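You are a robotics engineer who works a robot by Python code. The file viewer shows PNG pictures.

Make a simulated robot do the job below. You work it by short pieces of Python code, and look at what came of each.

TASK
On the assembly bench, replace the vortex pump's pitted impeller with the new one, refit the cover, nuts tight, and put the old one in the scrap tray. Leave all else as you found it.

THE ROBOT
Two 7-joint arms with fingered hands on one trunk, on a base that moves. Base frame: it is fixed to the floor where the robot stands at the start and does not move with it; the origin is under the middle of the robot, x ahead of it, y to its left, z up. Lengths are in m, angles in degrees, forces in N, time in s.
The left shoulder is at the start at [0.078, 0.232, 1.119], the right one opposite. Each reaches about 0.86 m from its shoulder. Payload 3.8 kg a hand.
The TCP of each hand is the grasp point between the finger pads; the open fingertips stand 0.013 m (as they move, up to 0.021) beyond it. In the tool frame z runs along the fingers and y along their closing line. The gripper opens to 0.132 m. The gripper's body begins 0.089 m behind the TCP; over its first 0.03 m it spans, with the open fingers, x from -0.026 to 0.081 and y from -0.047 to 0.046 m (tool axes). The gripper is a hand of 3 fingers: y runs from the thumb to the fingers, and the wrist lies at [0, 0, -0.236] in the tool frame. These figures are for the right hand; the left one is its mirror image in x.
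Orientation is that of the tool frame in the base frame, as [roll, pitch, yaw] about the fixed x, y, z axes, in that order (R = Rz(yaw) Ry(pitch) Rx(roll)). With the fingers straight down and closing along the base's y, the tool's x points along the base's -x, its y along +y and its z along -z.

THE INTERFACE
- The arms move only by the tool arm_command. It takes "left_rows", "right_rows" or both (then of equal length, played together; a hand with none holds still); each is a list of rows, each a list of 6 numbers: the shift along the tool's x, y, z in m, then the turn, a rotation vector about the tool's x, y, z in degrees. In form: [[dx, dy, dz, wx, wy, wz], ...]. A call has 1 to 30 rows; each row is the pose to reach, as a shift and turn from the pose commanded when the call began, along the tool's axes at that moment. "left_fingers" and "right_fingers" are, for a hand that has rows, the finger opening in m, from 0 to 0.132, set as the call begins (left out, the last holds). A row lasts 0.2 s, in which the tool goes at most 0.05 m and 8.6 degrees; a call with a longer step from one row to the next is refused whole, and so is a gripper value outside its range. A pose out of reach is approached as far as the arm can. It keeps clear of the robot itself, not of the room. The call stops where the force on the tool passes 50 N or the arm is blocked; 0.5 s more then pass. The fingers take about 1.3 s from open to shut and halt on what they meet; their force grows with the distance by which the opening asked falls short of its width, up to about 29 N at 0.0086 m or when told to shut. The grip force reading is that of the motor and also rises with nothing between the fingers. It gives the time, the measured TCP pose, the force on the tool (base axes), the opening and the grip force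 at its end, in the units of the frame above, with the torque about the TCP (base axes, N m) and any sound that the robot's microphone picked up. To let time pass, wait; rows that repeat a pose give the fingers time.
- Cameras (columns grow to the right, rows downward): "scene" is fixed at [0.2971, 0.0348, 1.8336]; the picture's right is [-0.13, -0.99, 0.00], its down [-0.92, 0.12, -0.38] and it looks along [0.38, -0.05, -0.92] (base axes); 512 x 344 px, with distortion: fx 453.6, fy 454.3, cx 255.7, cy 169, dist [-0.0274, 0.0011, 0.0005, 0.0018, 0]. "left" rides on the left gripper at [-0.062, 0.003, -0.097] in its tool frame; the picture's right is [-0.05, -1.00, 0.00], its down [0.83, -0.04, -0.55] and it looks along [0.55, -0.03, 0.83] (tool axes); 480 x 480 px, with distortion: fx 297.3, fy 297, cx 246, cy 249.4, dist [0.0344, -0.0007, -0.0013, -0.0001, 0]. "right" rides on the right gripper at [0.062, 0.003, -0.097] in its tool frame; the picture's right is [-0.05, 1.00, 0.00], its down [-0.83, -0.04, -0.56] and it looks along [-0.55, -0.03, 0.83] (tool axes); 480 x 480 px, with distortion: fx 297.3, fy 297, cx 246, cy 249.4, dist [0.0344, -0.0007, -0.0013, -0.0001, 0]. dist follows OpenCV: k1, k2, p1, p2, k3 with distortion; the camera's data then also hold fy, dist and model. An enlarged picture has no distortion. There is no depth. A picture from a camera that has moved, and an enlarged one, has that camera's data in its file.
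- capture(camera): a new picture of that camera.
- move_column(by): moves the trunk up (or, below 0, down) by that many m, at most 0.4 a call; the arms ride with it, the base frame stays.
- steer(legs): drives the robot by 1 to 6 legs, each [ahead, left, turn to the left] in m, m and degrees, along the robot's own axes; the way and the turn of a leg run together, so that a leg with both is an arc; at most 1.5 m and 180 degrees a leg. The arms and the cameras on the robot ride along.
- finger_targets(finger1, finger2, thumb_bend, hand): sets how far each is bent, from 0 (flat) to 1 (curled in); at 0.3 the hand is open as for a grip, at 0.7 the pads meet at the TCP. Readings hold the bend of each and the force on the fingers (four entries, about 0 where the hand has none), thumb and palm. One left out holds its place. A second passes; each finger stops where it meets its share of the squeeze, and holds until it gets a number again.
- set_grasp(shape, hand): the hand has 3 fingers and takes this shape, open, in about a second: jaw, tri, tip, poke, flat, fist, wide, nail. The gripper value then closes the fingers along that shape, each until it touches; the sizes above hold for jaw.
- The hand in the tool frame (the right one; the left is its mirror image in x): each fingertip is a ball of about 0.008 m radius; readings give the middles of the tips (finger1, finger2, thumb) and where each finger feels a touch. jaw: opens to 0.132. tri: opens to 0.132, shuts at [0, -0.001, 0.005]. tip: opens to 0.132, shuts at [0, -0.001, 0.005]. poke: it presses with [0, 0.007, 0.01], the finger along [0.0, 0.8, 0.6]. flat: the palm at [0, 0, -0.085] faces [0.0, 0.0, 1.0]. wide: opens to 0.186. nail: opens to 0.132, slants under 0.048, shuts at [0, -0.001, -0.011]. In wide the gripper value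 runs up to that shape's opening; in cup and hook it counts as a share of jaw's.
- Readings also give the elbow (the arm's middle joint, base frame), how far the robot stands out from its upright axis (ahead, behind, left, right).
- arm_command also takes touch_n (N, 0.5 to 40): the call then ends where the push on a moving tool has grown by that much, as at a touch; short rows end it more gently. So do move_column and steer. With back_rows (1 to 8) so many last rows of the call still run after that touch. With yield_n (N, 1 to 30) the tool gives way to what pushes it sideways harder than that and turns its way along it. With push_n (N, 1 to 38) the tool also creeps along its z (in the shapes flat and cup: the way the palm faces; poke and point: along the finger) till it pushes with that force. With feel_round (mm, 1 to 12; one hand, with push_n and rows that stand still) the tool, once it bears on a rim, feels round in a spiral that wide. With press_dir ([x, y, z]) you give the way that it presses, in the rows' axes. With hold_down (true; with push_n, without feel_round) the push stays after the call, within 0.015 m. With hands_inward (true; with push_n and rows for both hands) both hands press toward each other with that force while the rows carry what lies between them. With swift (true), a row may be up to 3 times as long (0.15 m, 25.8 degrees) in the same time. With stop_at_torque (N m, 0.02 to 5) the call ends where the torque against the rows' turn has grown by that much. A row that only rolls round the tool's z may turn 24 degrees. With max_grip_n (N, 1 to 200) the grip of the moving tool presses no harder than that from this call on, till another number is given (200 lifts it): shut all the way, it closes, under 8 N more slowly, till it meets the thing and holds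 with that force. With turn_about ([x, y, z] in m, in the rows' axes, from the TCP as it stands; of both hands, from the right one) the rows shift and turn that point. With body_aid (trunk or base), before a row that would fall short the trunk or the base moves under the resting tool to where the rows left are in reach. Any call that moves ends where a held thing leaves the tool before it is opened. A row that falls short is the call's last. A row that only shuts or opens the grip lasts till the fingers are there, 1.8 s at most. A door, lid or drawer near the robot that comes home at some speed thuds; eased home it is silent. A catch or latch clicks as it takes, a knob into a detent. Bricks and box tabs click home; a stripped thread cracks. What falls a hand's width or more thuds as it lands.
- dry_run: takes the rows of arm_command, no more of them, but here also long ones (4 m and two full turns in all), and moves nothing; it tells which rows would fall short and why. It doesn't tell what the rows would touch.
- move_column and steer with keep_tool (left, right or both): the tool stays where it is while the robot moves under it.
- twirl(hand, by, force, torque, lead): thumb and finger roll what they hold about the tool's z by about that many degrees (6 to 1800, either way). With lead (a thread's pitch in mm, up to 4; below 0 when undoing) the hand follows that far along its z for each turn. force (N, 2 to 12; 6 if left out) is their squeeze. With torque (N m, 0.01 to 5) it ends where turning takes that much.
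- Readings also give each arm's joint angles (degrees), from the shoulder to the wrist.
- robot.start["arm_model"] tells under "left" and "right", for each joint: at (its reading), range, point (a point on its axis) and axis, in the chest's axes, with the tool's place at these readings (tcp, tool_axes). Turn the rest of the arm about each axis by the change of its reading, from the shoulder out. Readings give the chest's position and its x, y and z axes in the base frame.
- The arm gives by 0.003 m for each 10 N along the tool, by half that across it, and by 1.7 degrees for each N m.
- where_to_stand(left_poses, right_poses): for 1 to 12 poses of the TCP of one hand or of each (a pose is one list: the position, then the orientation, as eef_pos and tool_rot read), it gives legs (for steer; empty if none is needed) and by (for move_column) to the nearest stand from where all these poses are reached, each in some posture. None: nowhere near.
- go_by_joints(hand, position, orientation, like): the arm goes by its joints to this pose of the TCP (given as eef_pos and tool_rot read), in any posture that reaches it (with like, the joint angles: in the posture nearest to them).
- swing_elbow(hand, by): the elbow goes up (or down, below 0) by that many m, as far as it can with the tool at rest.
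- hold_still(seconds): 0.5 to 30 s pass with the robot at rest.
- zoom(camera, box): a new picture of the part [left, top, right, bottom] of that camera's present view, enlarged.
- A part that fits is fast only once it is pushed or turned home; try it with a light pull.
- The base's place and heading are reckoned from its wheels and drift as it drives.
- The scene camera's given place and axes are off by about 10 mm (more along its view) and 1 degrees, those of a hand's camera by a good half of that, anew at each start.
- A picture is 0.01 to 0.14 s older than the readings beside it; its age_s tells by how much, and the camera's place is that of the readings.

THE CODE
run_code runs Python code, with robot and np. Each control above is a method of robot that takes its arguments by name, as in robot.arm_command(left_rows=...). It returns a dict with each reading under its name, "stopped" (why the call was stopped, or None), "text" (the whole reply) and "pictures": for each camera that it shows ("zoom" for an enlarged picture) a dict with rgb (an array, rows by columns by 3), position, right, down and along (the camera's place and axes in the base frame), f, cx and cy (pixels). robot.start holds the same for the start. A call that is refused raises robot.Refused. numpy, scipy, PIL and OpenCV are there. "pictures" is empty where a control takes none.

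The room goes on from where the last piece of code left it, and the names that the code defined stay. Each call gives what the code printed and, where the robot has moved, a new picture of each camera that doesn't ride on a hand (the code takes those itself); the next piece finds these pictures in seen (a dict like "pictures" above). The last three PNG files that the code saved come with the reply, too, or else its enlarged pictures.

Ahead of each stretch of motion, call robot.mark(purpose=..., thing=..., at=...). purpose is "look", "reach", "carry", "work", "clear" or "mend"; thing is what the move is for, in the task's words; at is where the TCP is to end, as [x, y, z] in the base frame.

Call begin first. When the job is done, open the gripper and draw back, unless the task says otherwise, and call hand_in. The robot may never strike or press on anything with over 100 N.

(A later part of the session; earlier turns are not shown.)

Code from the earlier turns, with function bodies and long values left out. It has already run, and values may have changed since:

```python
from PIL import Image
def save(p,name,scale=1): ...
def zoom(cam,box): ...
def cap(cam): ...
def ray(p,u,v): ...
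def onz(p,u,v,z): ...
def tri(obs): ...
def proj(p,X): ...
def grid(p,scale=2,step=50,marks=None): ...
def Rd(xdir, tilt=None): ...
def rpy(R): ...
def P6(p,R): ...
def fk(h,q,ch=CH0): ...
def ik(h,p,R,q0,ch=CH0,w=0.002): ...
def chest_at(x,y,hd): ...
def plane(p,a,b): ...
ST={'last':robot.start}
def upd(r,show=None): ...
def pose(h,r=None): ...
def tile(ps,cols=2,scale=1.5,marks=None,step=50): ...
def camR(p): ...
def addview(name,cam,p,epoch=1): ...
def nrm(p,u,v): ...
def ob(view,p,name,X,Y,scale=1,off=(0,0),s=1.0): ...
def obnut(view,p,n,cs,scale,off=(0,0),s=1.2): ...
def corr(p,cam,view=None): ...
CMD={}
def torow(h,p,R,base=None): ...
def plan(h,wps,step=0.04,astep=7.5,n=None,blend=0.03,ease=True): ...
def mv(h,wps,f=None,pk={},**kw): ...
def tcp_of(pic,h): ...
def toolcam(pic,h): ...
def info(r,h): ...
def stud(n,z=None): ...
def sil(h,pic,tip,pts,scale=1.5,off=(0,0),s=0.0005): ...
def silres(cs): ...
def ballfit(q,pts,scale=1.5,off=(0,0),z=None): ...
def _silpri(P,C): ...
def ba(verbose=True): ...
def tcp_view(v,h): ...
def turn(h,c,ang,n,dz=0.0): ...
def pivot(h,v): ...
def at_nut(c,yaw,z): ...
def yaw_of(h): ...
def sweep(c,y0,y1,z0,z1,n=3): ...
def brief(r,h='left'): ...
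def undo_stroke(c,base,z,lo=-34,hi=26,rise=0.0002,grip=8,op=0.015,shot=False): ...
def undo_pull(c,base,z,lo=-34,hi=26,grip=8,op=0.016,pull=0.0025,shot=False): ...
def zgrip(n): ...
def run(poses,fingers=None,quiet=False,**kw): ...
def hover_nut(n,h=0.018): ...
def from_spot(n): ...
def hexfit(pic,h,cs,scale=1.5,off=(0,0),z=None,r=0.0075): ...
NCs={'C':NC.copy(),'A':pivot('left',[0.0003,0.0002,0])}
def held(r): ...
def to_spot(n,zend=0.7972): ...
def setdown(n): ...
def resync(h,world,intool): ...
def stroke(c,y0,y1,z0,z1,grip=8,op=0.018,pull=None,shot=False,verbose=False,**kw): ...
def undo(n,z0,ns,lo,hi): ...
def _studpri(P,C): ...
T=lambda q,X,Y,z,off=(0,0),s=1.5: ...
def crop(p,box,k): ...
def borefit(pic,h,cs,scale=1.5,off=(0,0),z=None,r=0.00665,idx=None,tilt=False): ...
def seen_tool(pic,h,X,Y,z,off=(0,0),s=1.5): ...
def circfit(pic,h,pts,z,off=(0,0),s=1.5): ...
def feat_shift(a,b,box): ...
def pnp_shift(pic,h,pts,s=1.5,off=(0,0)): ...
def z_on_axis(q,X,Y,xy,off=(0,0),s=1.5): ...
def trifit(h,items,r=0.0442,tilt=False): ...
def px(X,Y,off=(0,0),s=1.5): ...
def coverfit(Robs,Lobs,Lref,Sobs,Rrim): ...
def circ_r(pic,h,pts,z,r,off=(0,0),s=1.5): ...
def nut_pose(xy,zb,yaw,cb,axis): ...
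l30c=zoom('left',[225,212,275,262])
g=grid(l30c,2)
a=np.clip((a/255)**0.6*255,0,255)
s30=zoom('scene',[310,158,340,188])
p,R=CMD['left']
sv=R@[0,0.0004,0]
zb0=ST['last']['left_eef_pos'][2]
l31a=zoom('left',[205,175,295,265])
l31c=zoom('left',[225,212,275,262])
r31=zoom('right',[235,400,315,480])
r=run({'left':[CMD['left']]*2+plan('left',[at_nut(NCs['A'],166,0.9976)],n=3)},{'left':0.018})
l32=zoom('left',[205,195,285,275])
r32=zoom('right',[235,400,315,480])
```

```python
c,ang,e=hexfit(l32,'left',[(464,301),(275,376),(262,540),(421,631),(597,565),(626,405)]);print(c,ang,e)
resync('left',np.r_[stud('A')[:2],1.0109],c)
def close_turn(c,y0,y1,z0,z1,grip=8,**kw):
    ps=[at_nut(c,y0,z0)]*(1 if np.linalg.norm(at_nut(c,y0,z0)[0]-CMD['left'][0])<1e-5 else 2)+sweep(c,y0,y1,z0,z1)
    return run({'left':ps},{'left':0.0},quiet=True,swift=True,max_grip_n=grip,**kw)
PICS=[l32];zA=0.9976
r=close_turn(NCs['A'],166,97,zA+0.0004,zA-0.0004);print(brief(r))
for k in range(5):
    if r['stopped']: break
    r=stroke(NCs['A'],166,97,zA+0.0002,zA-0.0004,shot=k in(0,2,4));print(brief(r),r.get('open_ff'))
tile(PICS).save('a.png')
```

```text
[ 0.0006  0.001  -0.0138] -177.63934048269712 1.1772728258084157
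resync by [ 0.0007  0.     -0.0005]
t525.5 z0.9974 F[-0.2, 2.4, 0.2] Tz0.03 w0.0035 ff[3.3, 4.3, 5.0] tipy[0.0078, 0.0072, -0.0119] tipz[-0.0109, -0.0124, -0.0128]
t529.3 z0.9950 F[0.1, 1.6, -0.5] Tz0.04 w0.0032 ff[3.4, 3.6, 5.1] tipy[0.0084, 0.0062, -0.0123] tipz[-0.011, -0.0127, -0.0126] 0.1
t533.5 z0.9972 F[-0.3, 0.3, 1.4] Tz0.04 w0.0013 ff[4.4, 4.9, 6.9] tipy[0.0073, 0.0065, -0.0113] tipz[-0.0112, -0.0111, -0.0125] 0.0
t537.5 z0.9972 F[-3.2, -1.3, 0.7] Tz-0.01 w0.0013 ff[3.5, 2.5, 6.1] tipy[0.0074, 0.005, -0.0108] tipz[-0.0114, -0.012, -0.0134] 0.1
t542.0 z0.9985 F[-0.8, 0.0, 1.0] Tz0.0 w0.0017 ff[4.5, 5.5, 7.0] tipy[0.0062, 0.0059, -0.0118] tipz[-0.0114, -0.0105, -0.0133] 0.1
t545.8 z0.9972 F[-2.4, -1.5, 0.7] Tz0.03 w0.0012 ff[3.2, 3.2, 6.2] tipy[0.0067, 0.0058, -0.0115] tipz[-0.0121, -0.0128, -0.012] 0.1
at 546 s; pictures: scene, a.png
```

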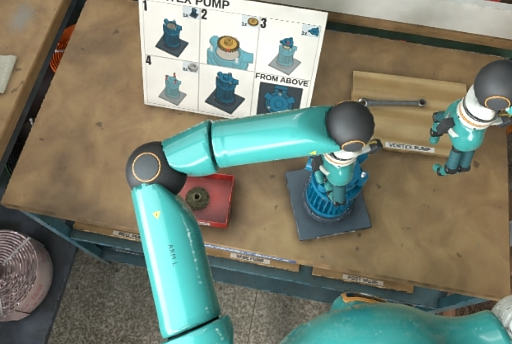

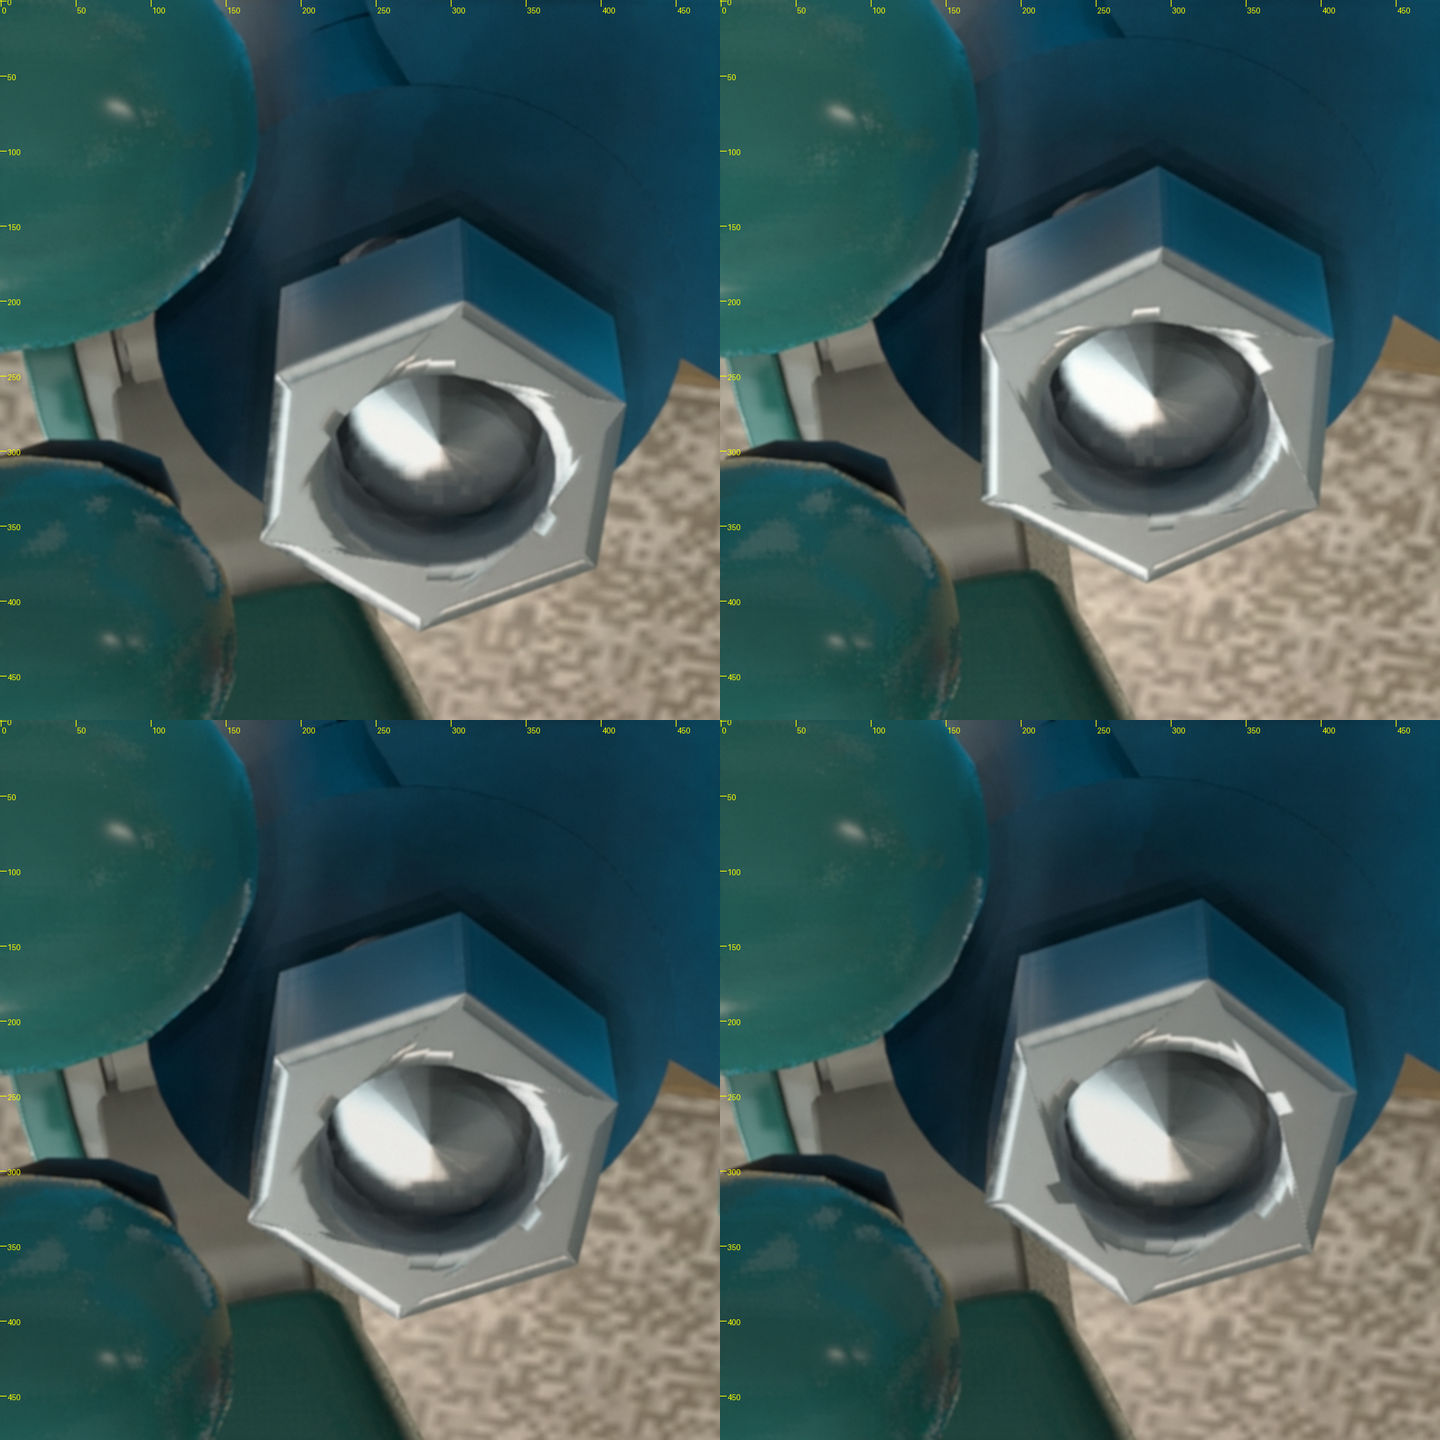

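```python
PICS=[]
def tstrokes(n,c,base,z,k0,hi=44,lo=-25,shots=(),**kw):
    for k in range(k0):
        r=stroke(c,base+hi,base+lo,z+0.0001,z-0.0002,shot=k in shots,**kw)
        if k%4==3 or k==k0-1 or r['stopped'] or r.get('open_ff',0)>1 or abs(r['left_ft_torque'][2])>0.08: print(k,brief(r),r.get('open_ff'))
        if r['stopped'] or abs(r['left_ft_torque'][2])>0.1 or r['left_finger forces'][4]<1.5 or r.get('open_ff',0)>2.5: return k+1,r
    return k0,r
k,r=tstrokes('A',NCs['A'],122,zA,16,shots=(3,7,11,15))
tile(PICS).save('a.png')
```

```text
3 t561.5 z0.9976 F[-2.3, -2.9, 1.2] Tz0.03 w0.0012 ff[5.0, 1.0, 5.6] tipy[0.0073, 0.0053, -0.0118] tipz[-0.0112, -0.012, -0.0118] 0.1
7 t578.1 z0.9963 F[-2.1, -2.5, 0.8] Tz0.01 w0.0 ff[3.7, 2.5, 6.9] tipy[0.0058, 0.0044, -0.0105] tipz[-0.0106, -0.0116, -0.0128] 0.1
11 t595.1 z0.9987 F[1.5, 0.6, 3.4] Tz0.02 w0.0023 ff[5.6, 5.9, 6.9] tipy[0.0085, 0.0068, -0.0122] tipz[-0.011, -0.0112, -0.0131] 0.1
15 t611.8 z0.9992 F[-0.6, 0.0, 4.4] Tz-0.02 w0.0023 ff[5.3, 6.6, 8.3] tipy[0.0073, 0.0069, -0.0122] tipz[-0.0106, -0.0109, -0.013] 0.1
at 612 s; pictures: scene, a.png
```

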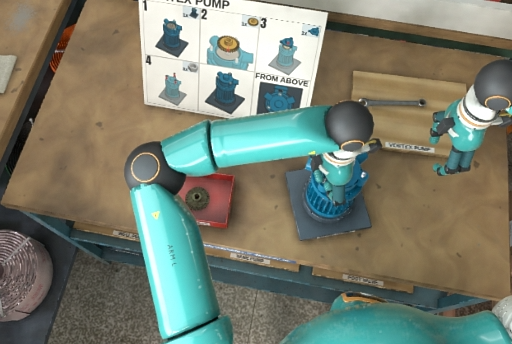

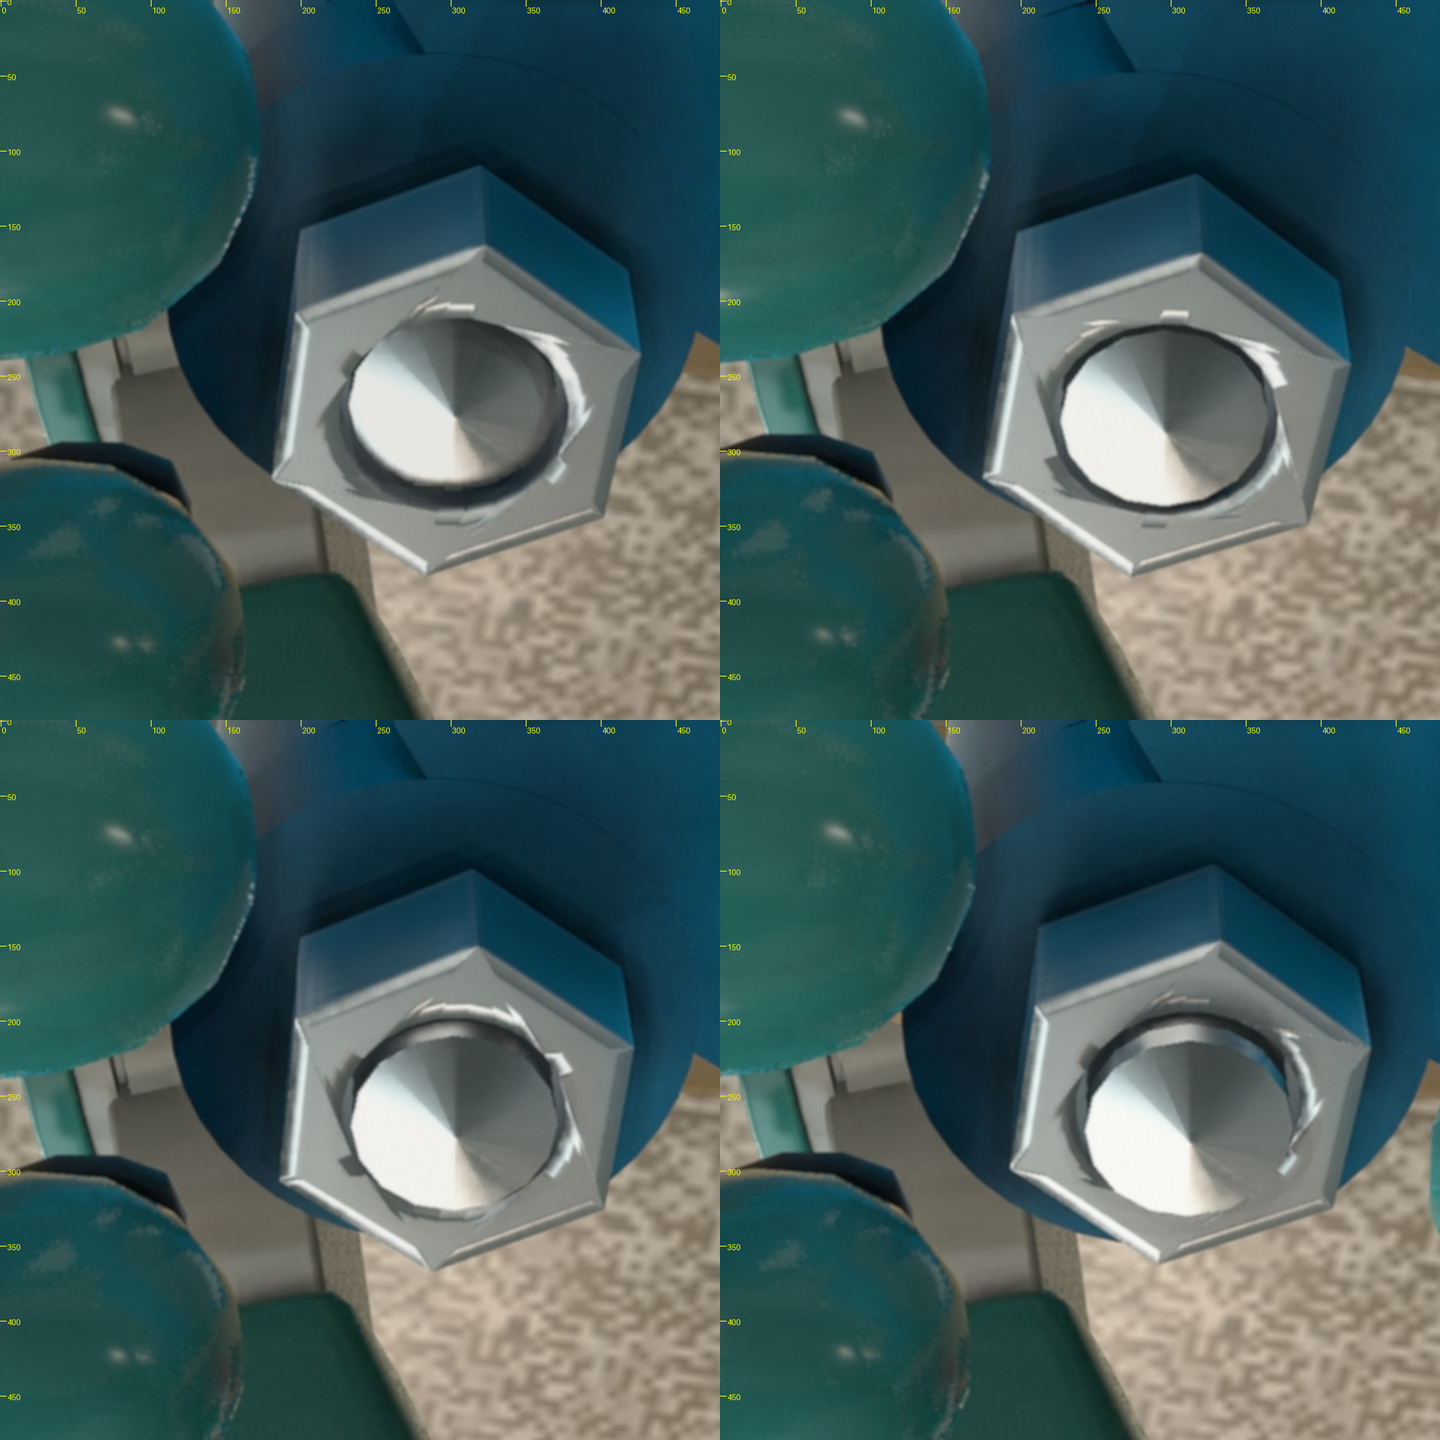

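```python
def tight_stroke(c,y0,y1,z,grip=12,tq=0.12,n=10,shot=True):
    yc=y0+((yaw_of('left')-y0+180)%360-180)
    r1=run({'left':[CMD['left']]+sweep(c,yc,y0,CMD['left'][0][2],z,max(1,int(np.ceil(abs(yc-y0)/24))))},{'left':0.018},quiet=True,swift=True)
    if r1['stopped']: print('OPEN',brief(r1));return r1
    if shot: PICS.append(zoom('left',[205,195,285,275]))
    r2=run({'left':[CMD['left']]*2+sweep(c,y0,y1,z,z-0.0001,n)},{'left':0.0},quiet=True,max_grip_n=grip,stop_at_torque=tq)
    if r2['stopped']:
        yy=r2['left_tool_rot'][2];CMD['left']=at_nut(c,yy,z)
    print('yaw',r2['left_tool_rot'][2],brief(r2)[:330],[l for l in r2['text'].split('\n') if 'heard' in l])
    if shot: PICS.append(zoom('left',[205,195,285,275]))
    return r2
PICS=[]
r=tight_stroke(NCs['A'],166,97,zA)
tile(PICS).save('a.png')
```

```text
yaw 97.3 t617.9 z0.9986 F[0.7, -0.2, -0.2] Tz-0.02 w0.0007 ff[7.5, 8.7, 9.7] tipy[0.0081, 0.0075, -0.0118] tipz[-0.01, -0.0098, -0.0123] []
at 618 s; pictures: scene, a.png
```

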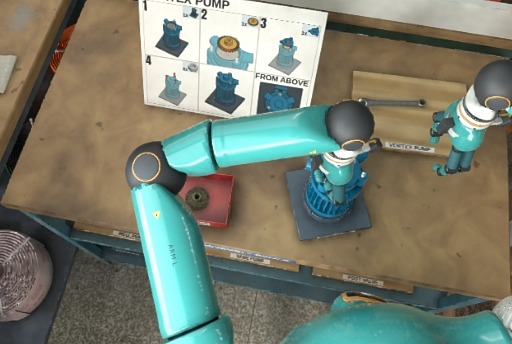

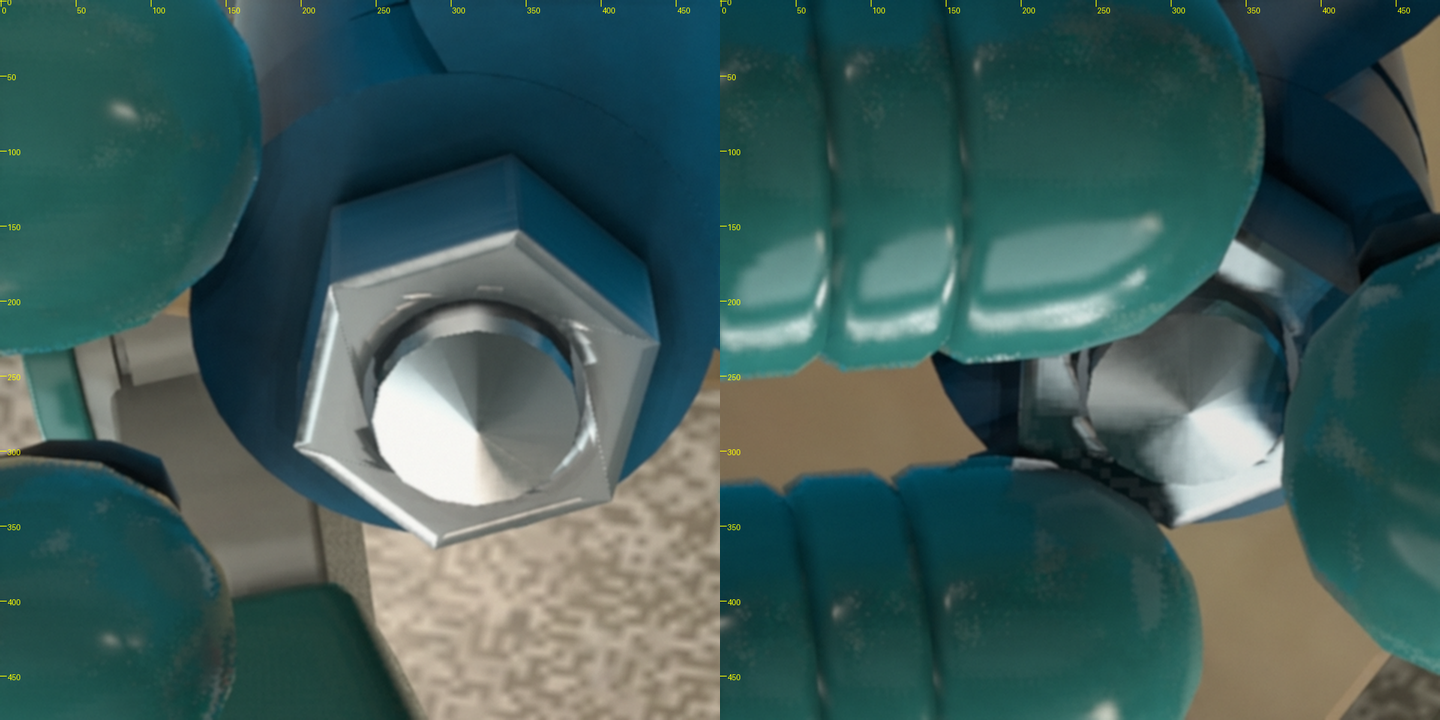

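```python
PICS=[]
for k in range(2):
    r=tight_stroke(NCs['A'],166,97,zA)
    if r['stopped']: break
tile(PICS).save('a.png')
```

```text
yaw 97.0 t623.6 z0.9983 F[0.2, -2.6, 3.1] Tz0.06 w0.0014 ff[10.2, 10.4, 11.0] tipy[0.0071, 0.0067, -0.0113] tipz[-0.011, -0.01, -0.0119] []
yaw 97.3 t629.6 z0.9983 F[0.2, -2.7, 3.7] Tz0.08 w0.0012 ff[9.2, 6.4, 12.6] tipy[0.0095, 0.0014, -0.012] tipz[-0.0098, -0.0126, -0.0125] []
at 630 s; pictures: scene, a.png
```

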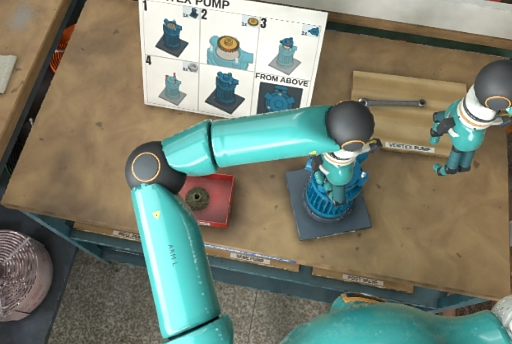

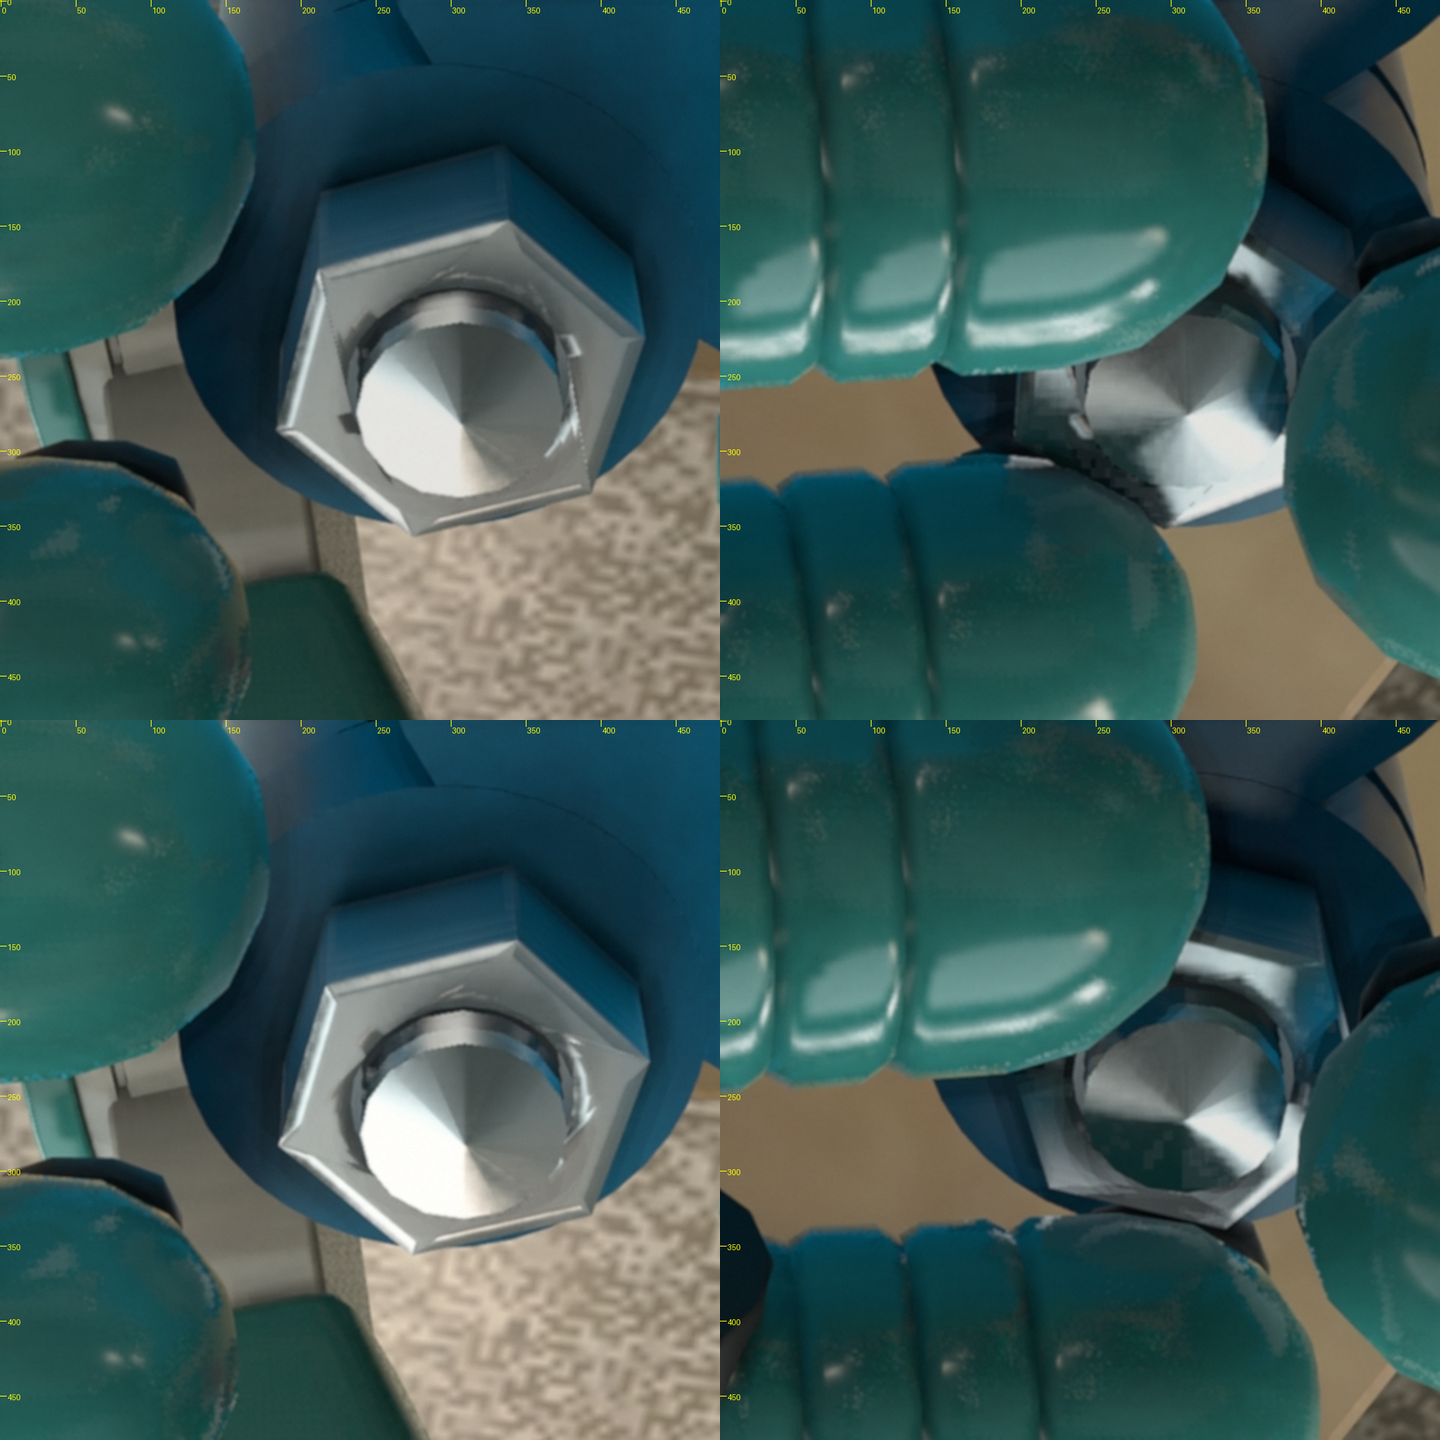

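```python
r=run({'left':[CMD['left']]+sweep(NCs['A'],97,122,zA,zA,2)},{'left':0.018},swift=True);info(r,'left')
l33=zoom('left',[205,195,285,275]);r33=zoom('right',[235,400,315,480])
tile([l33,r33]).save('a.png')
```

```text
t 631.8 stop None | p [ 0.5925 -0.1395  0.998 ] rot [179.8, -0.2, 122.4] F [0.1, 0.7, -0.5] T [0.03, -0.02, -0.02] w 0.0181 g 0.1
  tips [[-0.0126, 0.0172, -0.011], [0.0116, 0.0172, -0.0108], [0.0004, -0.0188, -0.0124]] ff [0.0, 0.0, 0.0, 0.1, 0.0, 0.1] touch None
at 632 s; pictures: scene, a.png
```

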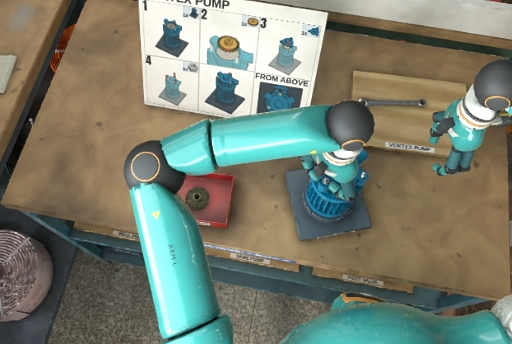

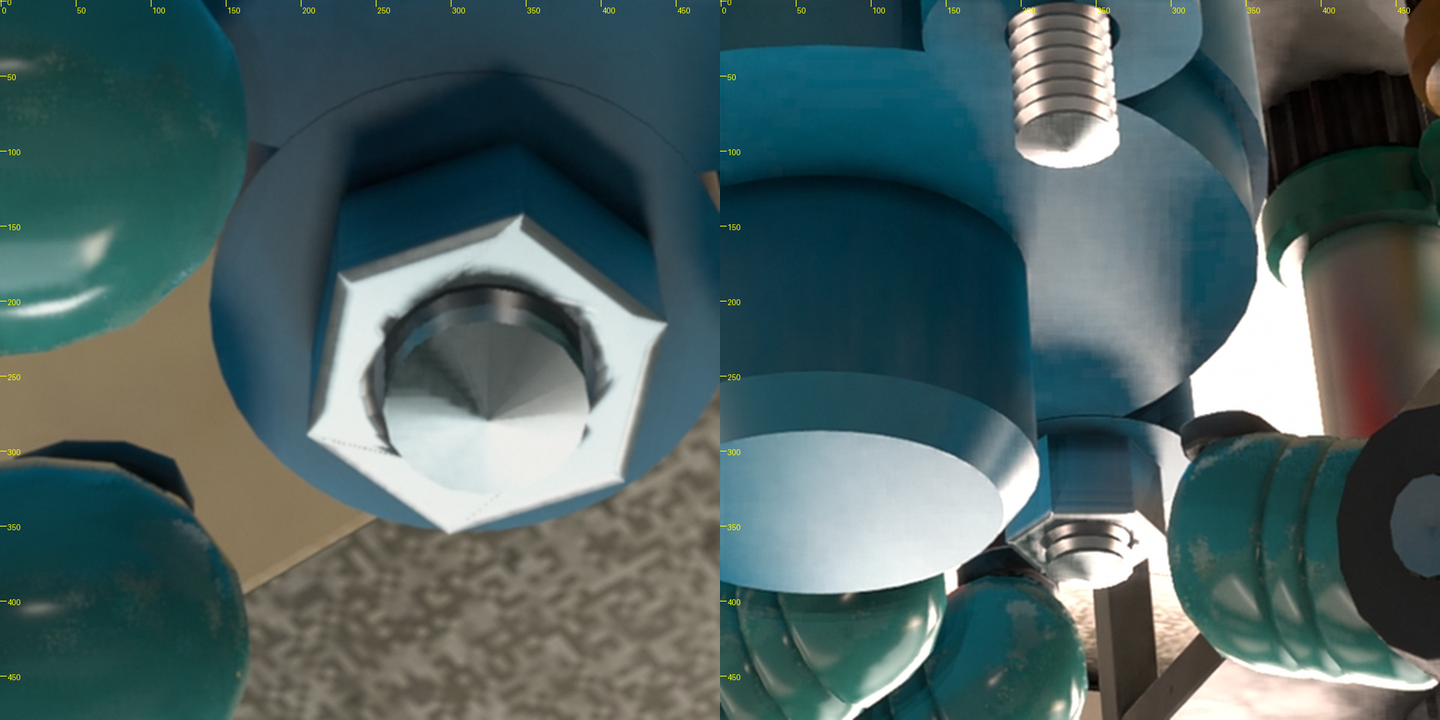

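```python
import inspect
pl=zoom('left',[205,195,285,275]);pr=zoom('right',[170,340,310,480])
tile([pl,pr]).save('a1.png')
ps=robot.capture(camera='scene')['pictures']['scene']
from PIL import Image
Image.fromarray(ps['rgb']).resize((1024,688),Image.LANCZOS).save('a2.png')
print(hexfit(pl,'left',[(523,214),(338,277),(307,434),(450,533),(623,481),(667,323)]))
print(brief(ST['last']))
```

```text
(array([ 0.0002, -0.0008, -0.0076]), np.float64(-173.28005988278193), np.float64(1.7906478473199172))
t631.8 z0.9980 F[0.1, 0.7, -0.5] Tz-0.02 w0.0181 ff[0.0, 0.0, 0.0] tipy[0.0172, 0.0172, -0.0188] tipz[-0.011, -0.0108, -0.0124]
at 632 s; pictures: a1.png, a2.png
```

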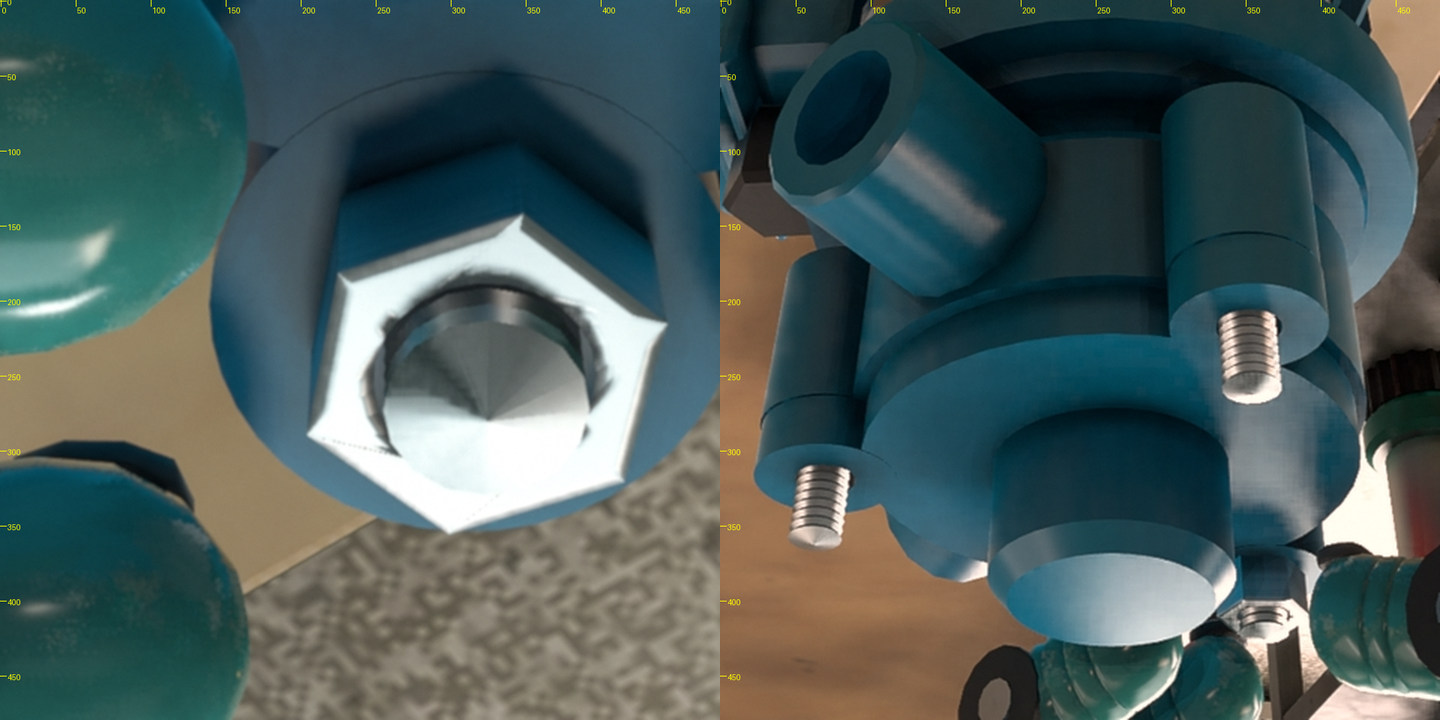

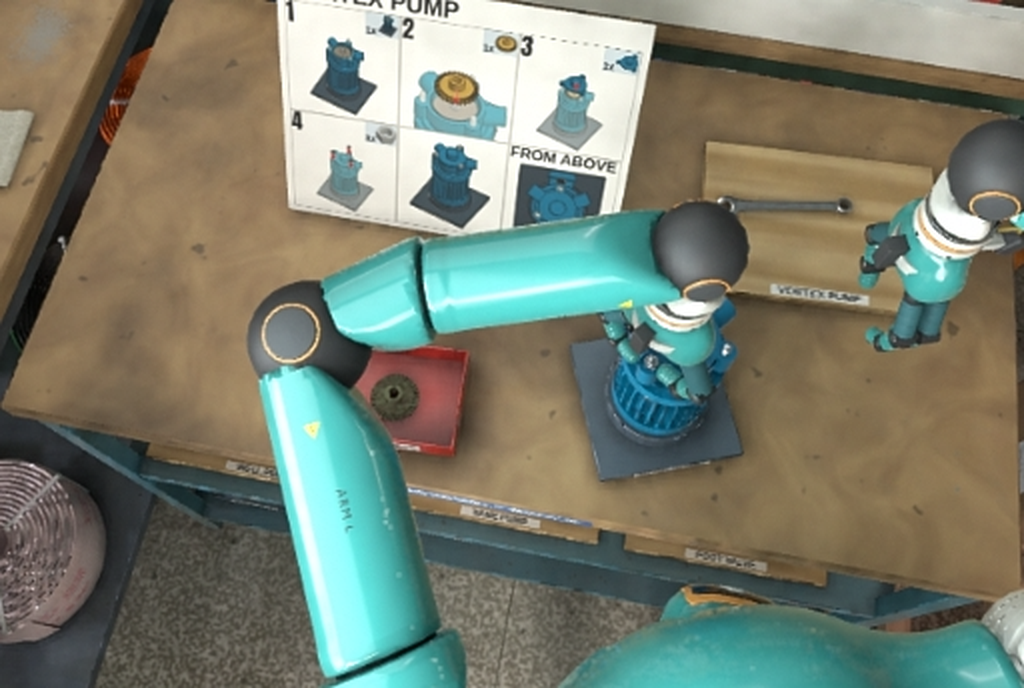

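```python
c=NCs['A']
ct,ang,err=hexfit(pl,'left',[(523,214),(338,277),(307,434),(450,533),(623,481),(667,323)])
print(ct,ang)
resync('left',[c[0],c[1],1.0056],ct)
robot.mark(purpose='work',thing='cover nut',at=[float(c[0]),float(c[1]),0.9976])
PICS.clear()
r=run({'left':[at_nut(c,116,zA)]},quiet=True)
print(brief(r))
r=run({'left':[CMD['left']]*2+sweep(c,116,98,zA,zA,9)},{'left':0.0},quiet=True,max_grip_n=17,stop_at_torque=0.2)
if r['stopped']: CMD['left']=at_nut(c,r['left_tool_rot'][2],zA)
print(r['left_tool_rot'],brief(r),r['stopped']);print(r['text'][-600:])
pl=zoom('left',[205,195,285,275]);pr=zoom('right',[235,400,315,480])
tile([pl,pr]).save('a1.png')
```

```text
[ 0.0002 -0.0008 -0.0076] -173.28005988278193
resync by [0.0018 0.0009 0.0004]
t632.4 z0.9964 F[0.1, -0.5, -0.4] Tz0.01 w0.0181 ff[0.0, 0.1, 0.0] tipy[0.0172, 0.0172, -0.0188] tipz[-0.011, -0.0108, -0.0124]
[179.9, 0.0, 98.2] t636.4 z0.9979 F[-0.4, -0.1, 2.1] Tz0.14 w0.0008 ff[11.1, 13.5, 17.0] tipy[0.0085, 0.0082, -0.0107] tipz[-0.0106, -0.0097, -0.0117] None
 [0.58, 0.58, 0.57]
right_finger forces: [0.0, 0.0, 0.1, 0.1, 0.0, 0.0]
right_fingertips: [[0.0123, 0.0289, 0.0055], [-0.0119, 0.0274, 0.0044], [-0.0001, -0.0287, 0.0044]]
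right_joint angles: [123.0, 85.2, -77.7, 118.8, -66.6, 93.6, 61.7]
right_elbow: [0.442, -0.6151, 1.2317]
left joints allow a turn about the tool's z of: [90.0, -280.0]
trunk travel left (down, up): [-0.41, 0.072]
robot x, y, heading: [0.1948, -0.1312, -0.2]
stands out: [0.484, 0.28, 0.34, 0.553]
chest position: [0.2243, -0.1286, 1.1109]
chest axes: [[0.924, -0.0009, -0.3823], [0.0009, 1.0, -0.0001], [0.3823, -0.0003, 0.924]]
at 636 s; pictures: scene, a1.png
```

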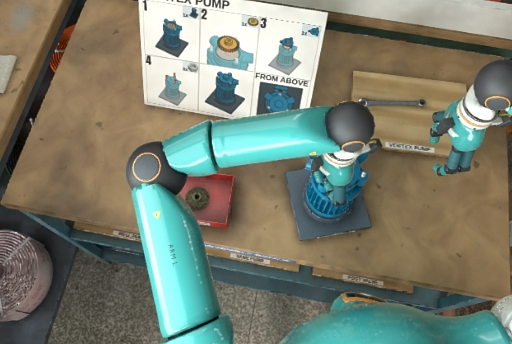

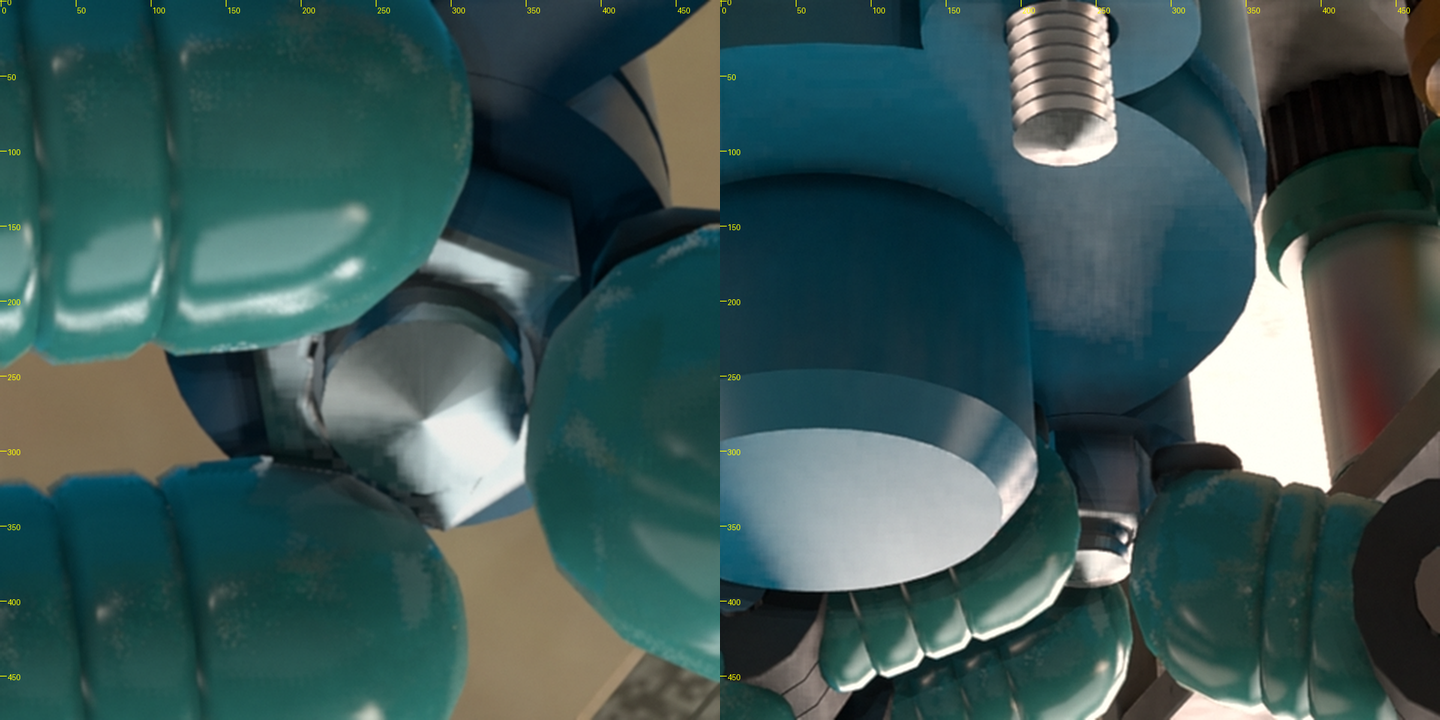

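```python
robot.mark(purpose='clear',thing='cover nut',at=[float(c[0]),float(c[1]),1.006])
r=run({'left':[CMD['left']]*2+[at_nut(c,100,1.000),at_nut(c,104,1.005)]},{'left':0.018},quiet=True)
print(r['left_tool_rot'],brief(r),r['stopped'])
pl=zoom('left',[205,175,285,255]);pr=zoom('right',[235,400,315,480])
tile([pl,pr]).save('a1.png')
```

```text
[179.9, -0.2, 104.3] t638.4 z1.0051 F[0.1, 1.2, -0.7] Tz-0.02 w0.0189 ff[0.1, 0.0, 0.0] tipy[0.0169, 0.0167, -0.018] tipz[-0.011, -0.0106, -0.0123] None
at 638 s; pictures: scene, a1.png
```

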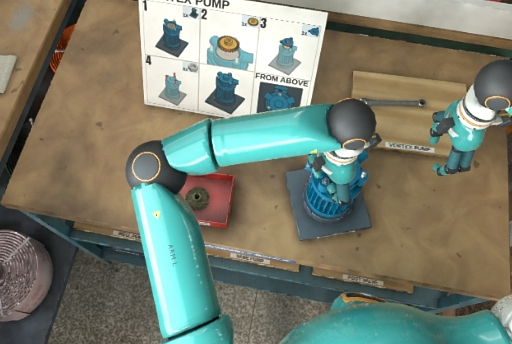

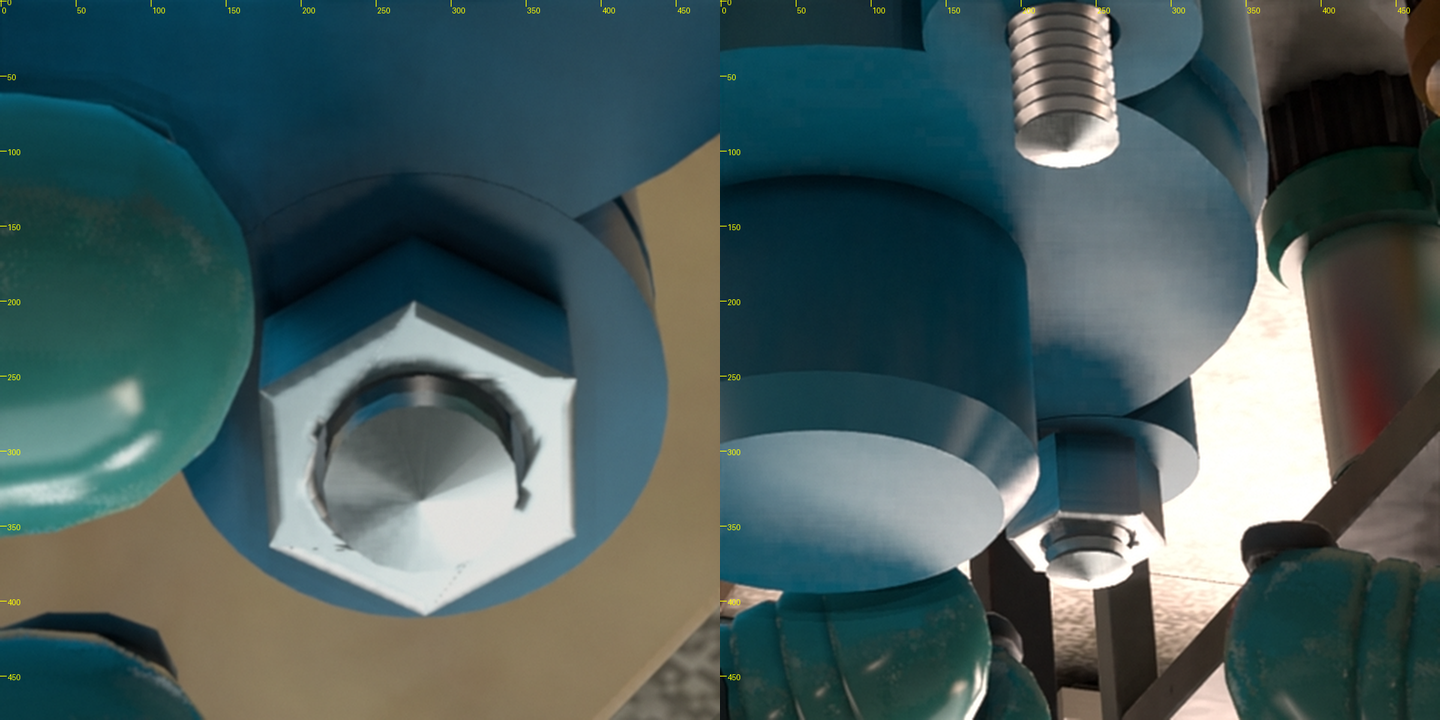

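```python
print(hexfit(pl,'left',[(415,301),(260,389),(271,547),(426,615),(575,537),(577,378)]))
print(yaw_of('left'), ST['last']['left_tool_rot'])
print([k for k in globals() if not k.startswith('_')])
ps=zoom('scene',[340,70,450,144]);pc=zoom('scene',[135,0,335,134])
tile([ps,pc]).save('a1.png')
```

```text
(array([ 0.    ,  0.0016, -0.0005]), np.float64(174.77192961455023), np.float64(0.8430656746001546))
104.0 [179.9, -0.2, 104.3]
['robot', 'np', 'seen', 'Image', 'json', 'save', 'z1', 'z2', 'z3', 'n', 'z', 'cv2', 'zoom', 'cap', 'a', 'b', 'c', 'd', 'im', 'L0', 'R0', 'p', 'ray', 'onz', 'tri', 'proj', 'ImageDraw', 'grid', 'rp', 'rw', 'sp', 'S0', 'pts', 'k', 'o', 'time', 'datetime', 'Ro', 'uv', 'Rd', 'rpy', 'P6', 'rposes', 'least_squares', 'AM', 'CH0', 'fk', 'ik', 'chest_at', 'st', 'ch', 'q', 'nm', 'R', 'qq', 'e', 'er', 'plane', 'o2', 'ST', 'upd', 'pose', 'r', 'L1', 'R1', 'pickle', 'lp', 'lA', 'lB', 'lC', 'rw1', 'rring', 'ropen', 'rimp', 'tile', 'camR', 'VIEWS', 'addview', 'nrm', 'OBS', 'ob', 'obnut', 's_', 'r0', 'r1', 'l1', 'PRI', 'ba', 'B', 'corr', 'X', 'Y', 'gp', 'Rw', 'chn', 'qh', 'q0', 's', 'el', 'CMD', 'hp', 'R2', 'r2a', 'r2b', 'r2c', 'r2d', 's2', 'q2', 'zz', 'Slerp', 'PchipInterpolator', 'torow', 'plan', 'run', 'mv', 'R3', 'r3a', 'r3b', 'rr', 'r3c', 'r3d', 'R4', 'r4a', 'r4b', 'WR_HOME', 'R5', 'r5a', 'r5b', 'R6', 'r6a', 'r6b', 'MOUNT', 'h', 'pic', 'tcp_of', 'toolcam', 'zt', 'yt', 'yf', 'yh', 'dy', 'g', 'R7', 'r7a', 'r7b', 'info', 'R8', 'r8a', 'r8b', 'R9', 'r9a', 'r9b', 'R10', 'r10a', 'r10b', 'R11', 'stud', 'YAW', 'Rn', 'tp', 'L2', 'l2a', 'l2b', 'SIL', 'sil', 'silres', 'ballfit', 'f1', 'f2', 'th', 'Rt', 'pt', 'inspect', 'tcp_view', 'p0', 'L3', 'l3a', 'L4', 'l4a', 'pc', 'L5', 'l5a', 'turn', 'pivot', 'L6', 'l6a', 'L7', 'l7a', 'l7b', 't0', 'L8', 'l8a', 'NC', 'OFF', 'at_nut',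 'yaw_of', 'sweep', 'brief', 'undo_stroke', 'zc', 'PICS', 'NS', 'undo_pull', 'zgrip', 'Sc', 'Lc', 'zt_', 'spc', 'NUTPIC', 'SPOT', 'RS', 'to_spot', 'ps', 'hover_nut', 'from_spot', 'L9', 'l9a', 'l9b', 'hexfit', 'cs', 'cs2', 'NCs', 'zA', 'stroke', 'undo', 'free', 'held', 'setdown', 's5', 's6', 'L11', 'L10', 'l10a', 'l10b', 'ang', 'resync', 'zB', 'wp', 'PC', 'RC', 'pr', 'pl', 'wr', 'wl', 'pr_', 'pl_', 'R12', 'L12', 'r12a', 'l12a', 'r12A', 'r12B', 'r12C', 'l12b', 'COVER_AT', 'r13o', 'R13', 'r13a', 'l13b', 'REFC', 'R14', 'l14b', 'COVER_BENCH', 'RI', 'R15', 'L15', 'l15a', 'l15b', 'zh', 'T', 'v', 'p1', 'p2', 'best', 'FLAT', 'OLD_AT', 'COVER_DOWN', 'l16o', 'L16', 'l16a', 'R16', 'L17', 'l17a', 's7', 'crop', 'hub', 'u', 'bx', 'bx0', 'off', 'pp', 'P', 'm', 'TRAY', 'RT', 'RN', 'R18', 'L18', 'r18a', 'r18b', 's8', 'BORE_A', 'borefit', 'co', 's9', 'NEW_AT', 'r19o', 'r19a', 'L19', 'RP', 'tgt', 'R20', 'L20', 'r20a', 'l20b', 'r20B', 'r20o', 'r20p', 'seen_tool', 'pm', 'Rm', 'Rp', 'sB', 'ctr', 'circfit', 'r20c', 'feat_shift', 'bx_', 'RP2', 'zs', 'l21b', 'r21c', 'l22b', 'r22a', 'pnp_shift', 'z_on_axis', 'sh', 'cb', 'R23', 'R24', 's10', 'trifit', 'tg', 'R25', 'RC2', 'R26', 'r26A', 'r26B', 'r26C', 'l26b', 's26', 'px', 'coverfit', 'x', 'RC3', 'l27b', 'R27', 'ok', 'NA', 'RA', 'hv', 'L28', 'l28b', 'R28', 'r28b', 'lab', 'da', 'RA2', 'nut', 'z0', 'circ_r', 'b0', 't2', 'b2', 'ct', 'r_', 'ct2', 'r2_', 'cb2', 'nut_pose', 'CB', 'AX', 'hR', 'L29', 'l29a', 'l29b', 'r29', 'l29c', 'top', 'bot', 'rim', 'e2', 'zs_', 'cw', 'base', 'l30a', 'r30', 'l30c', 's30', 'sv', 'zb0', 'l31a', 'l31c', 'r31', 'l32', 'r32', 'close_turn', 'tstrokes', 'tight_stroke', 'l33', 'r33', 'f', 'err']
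at 638 s; pictures: a1.png
```

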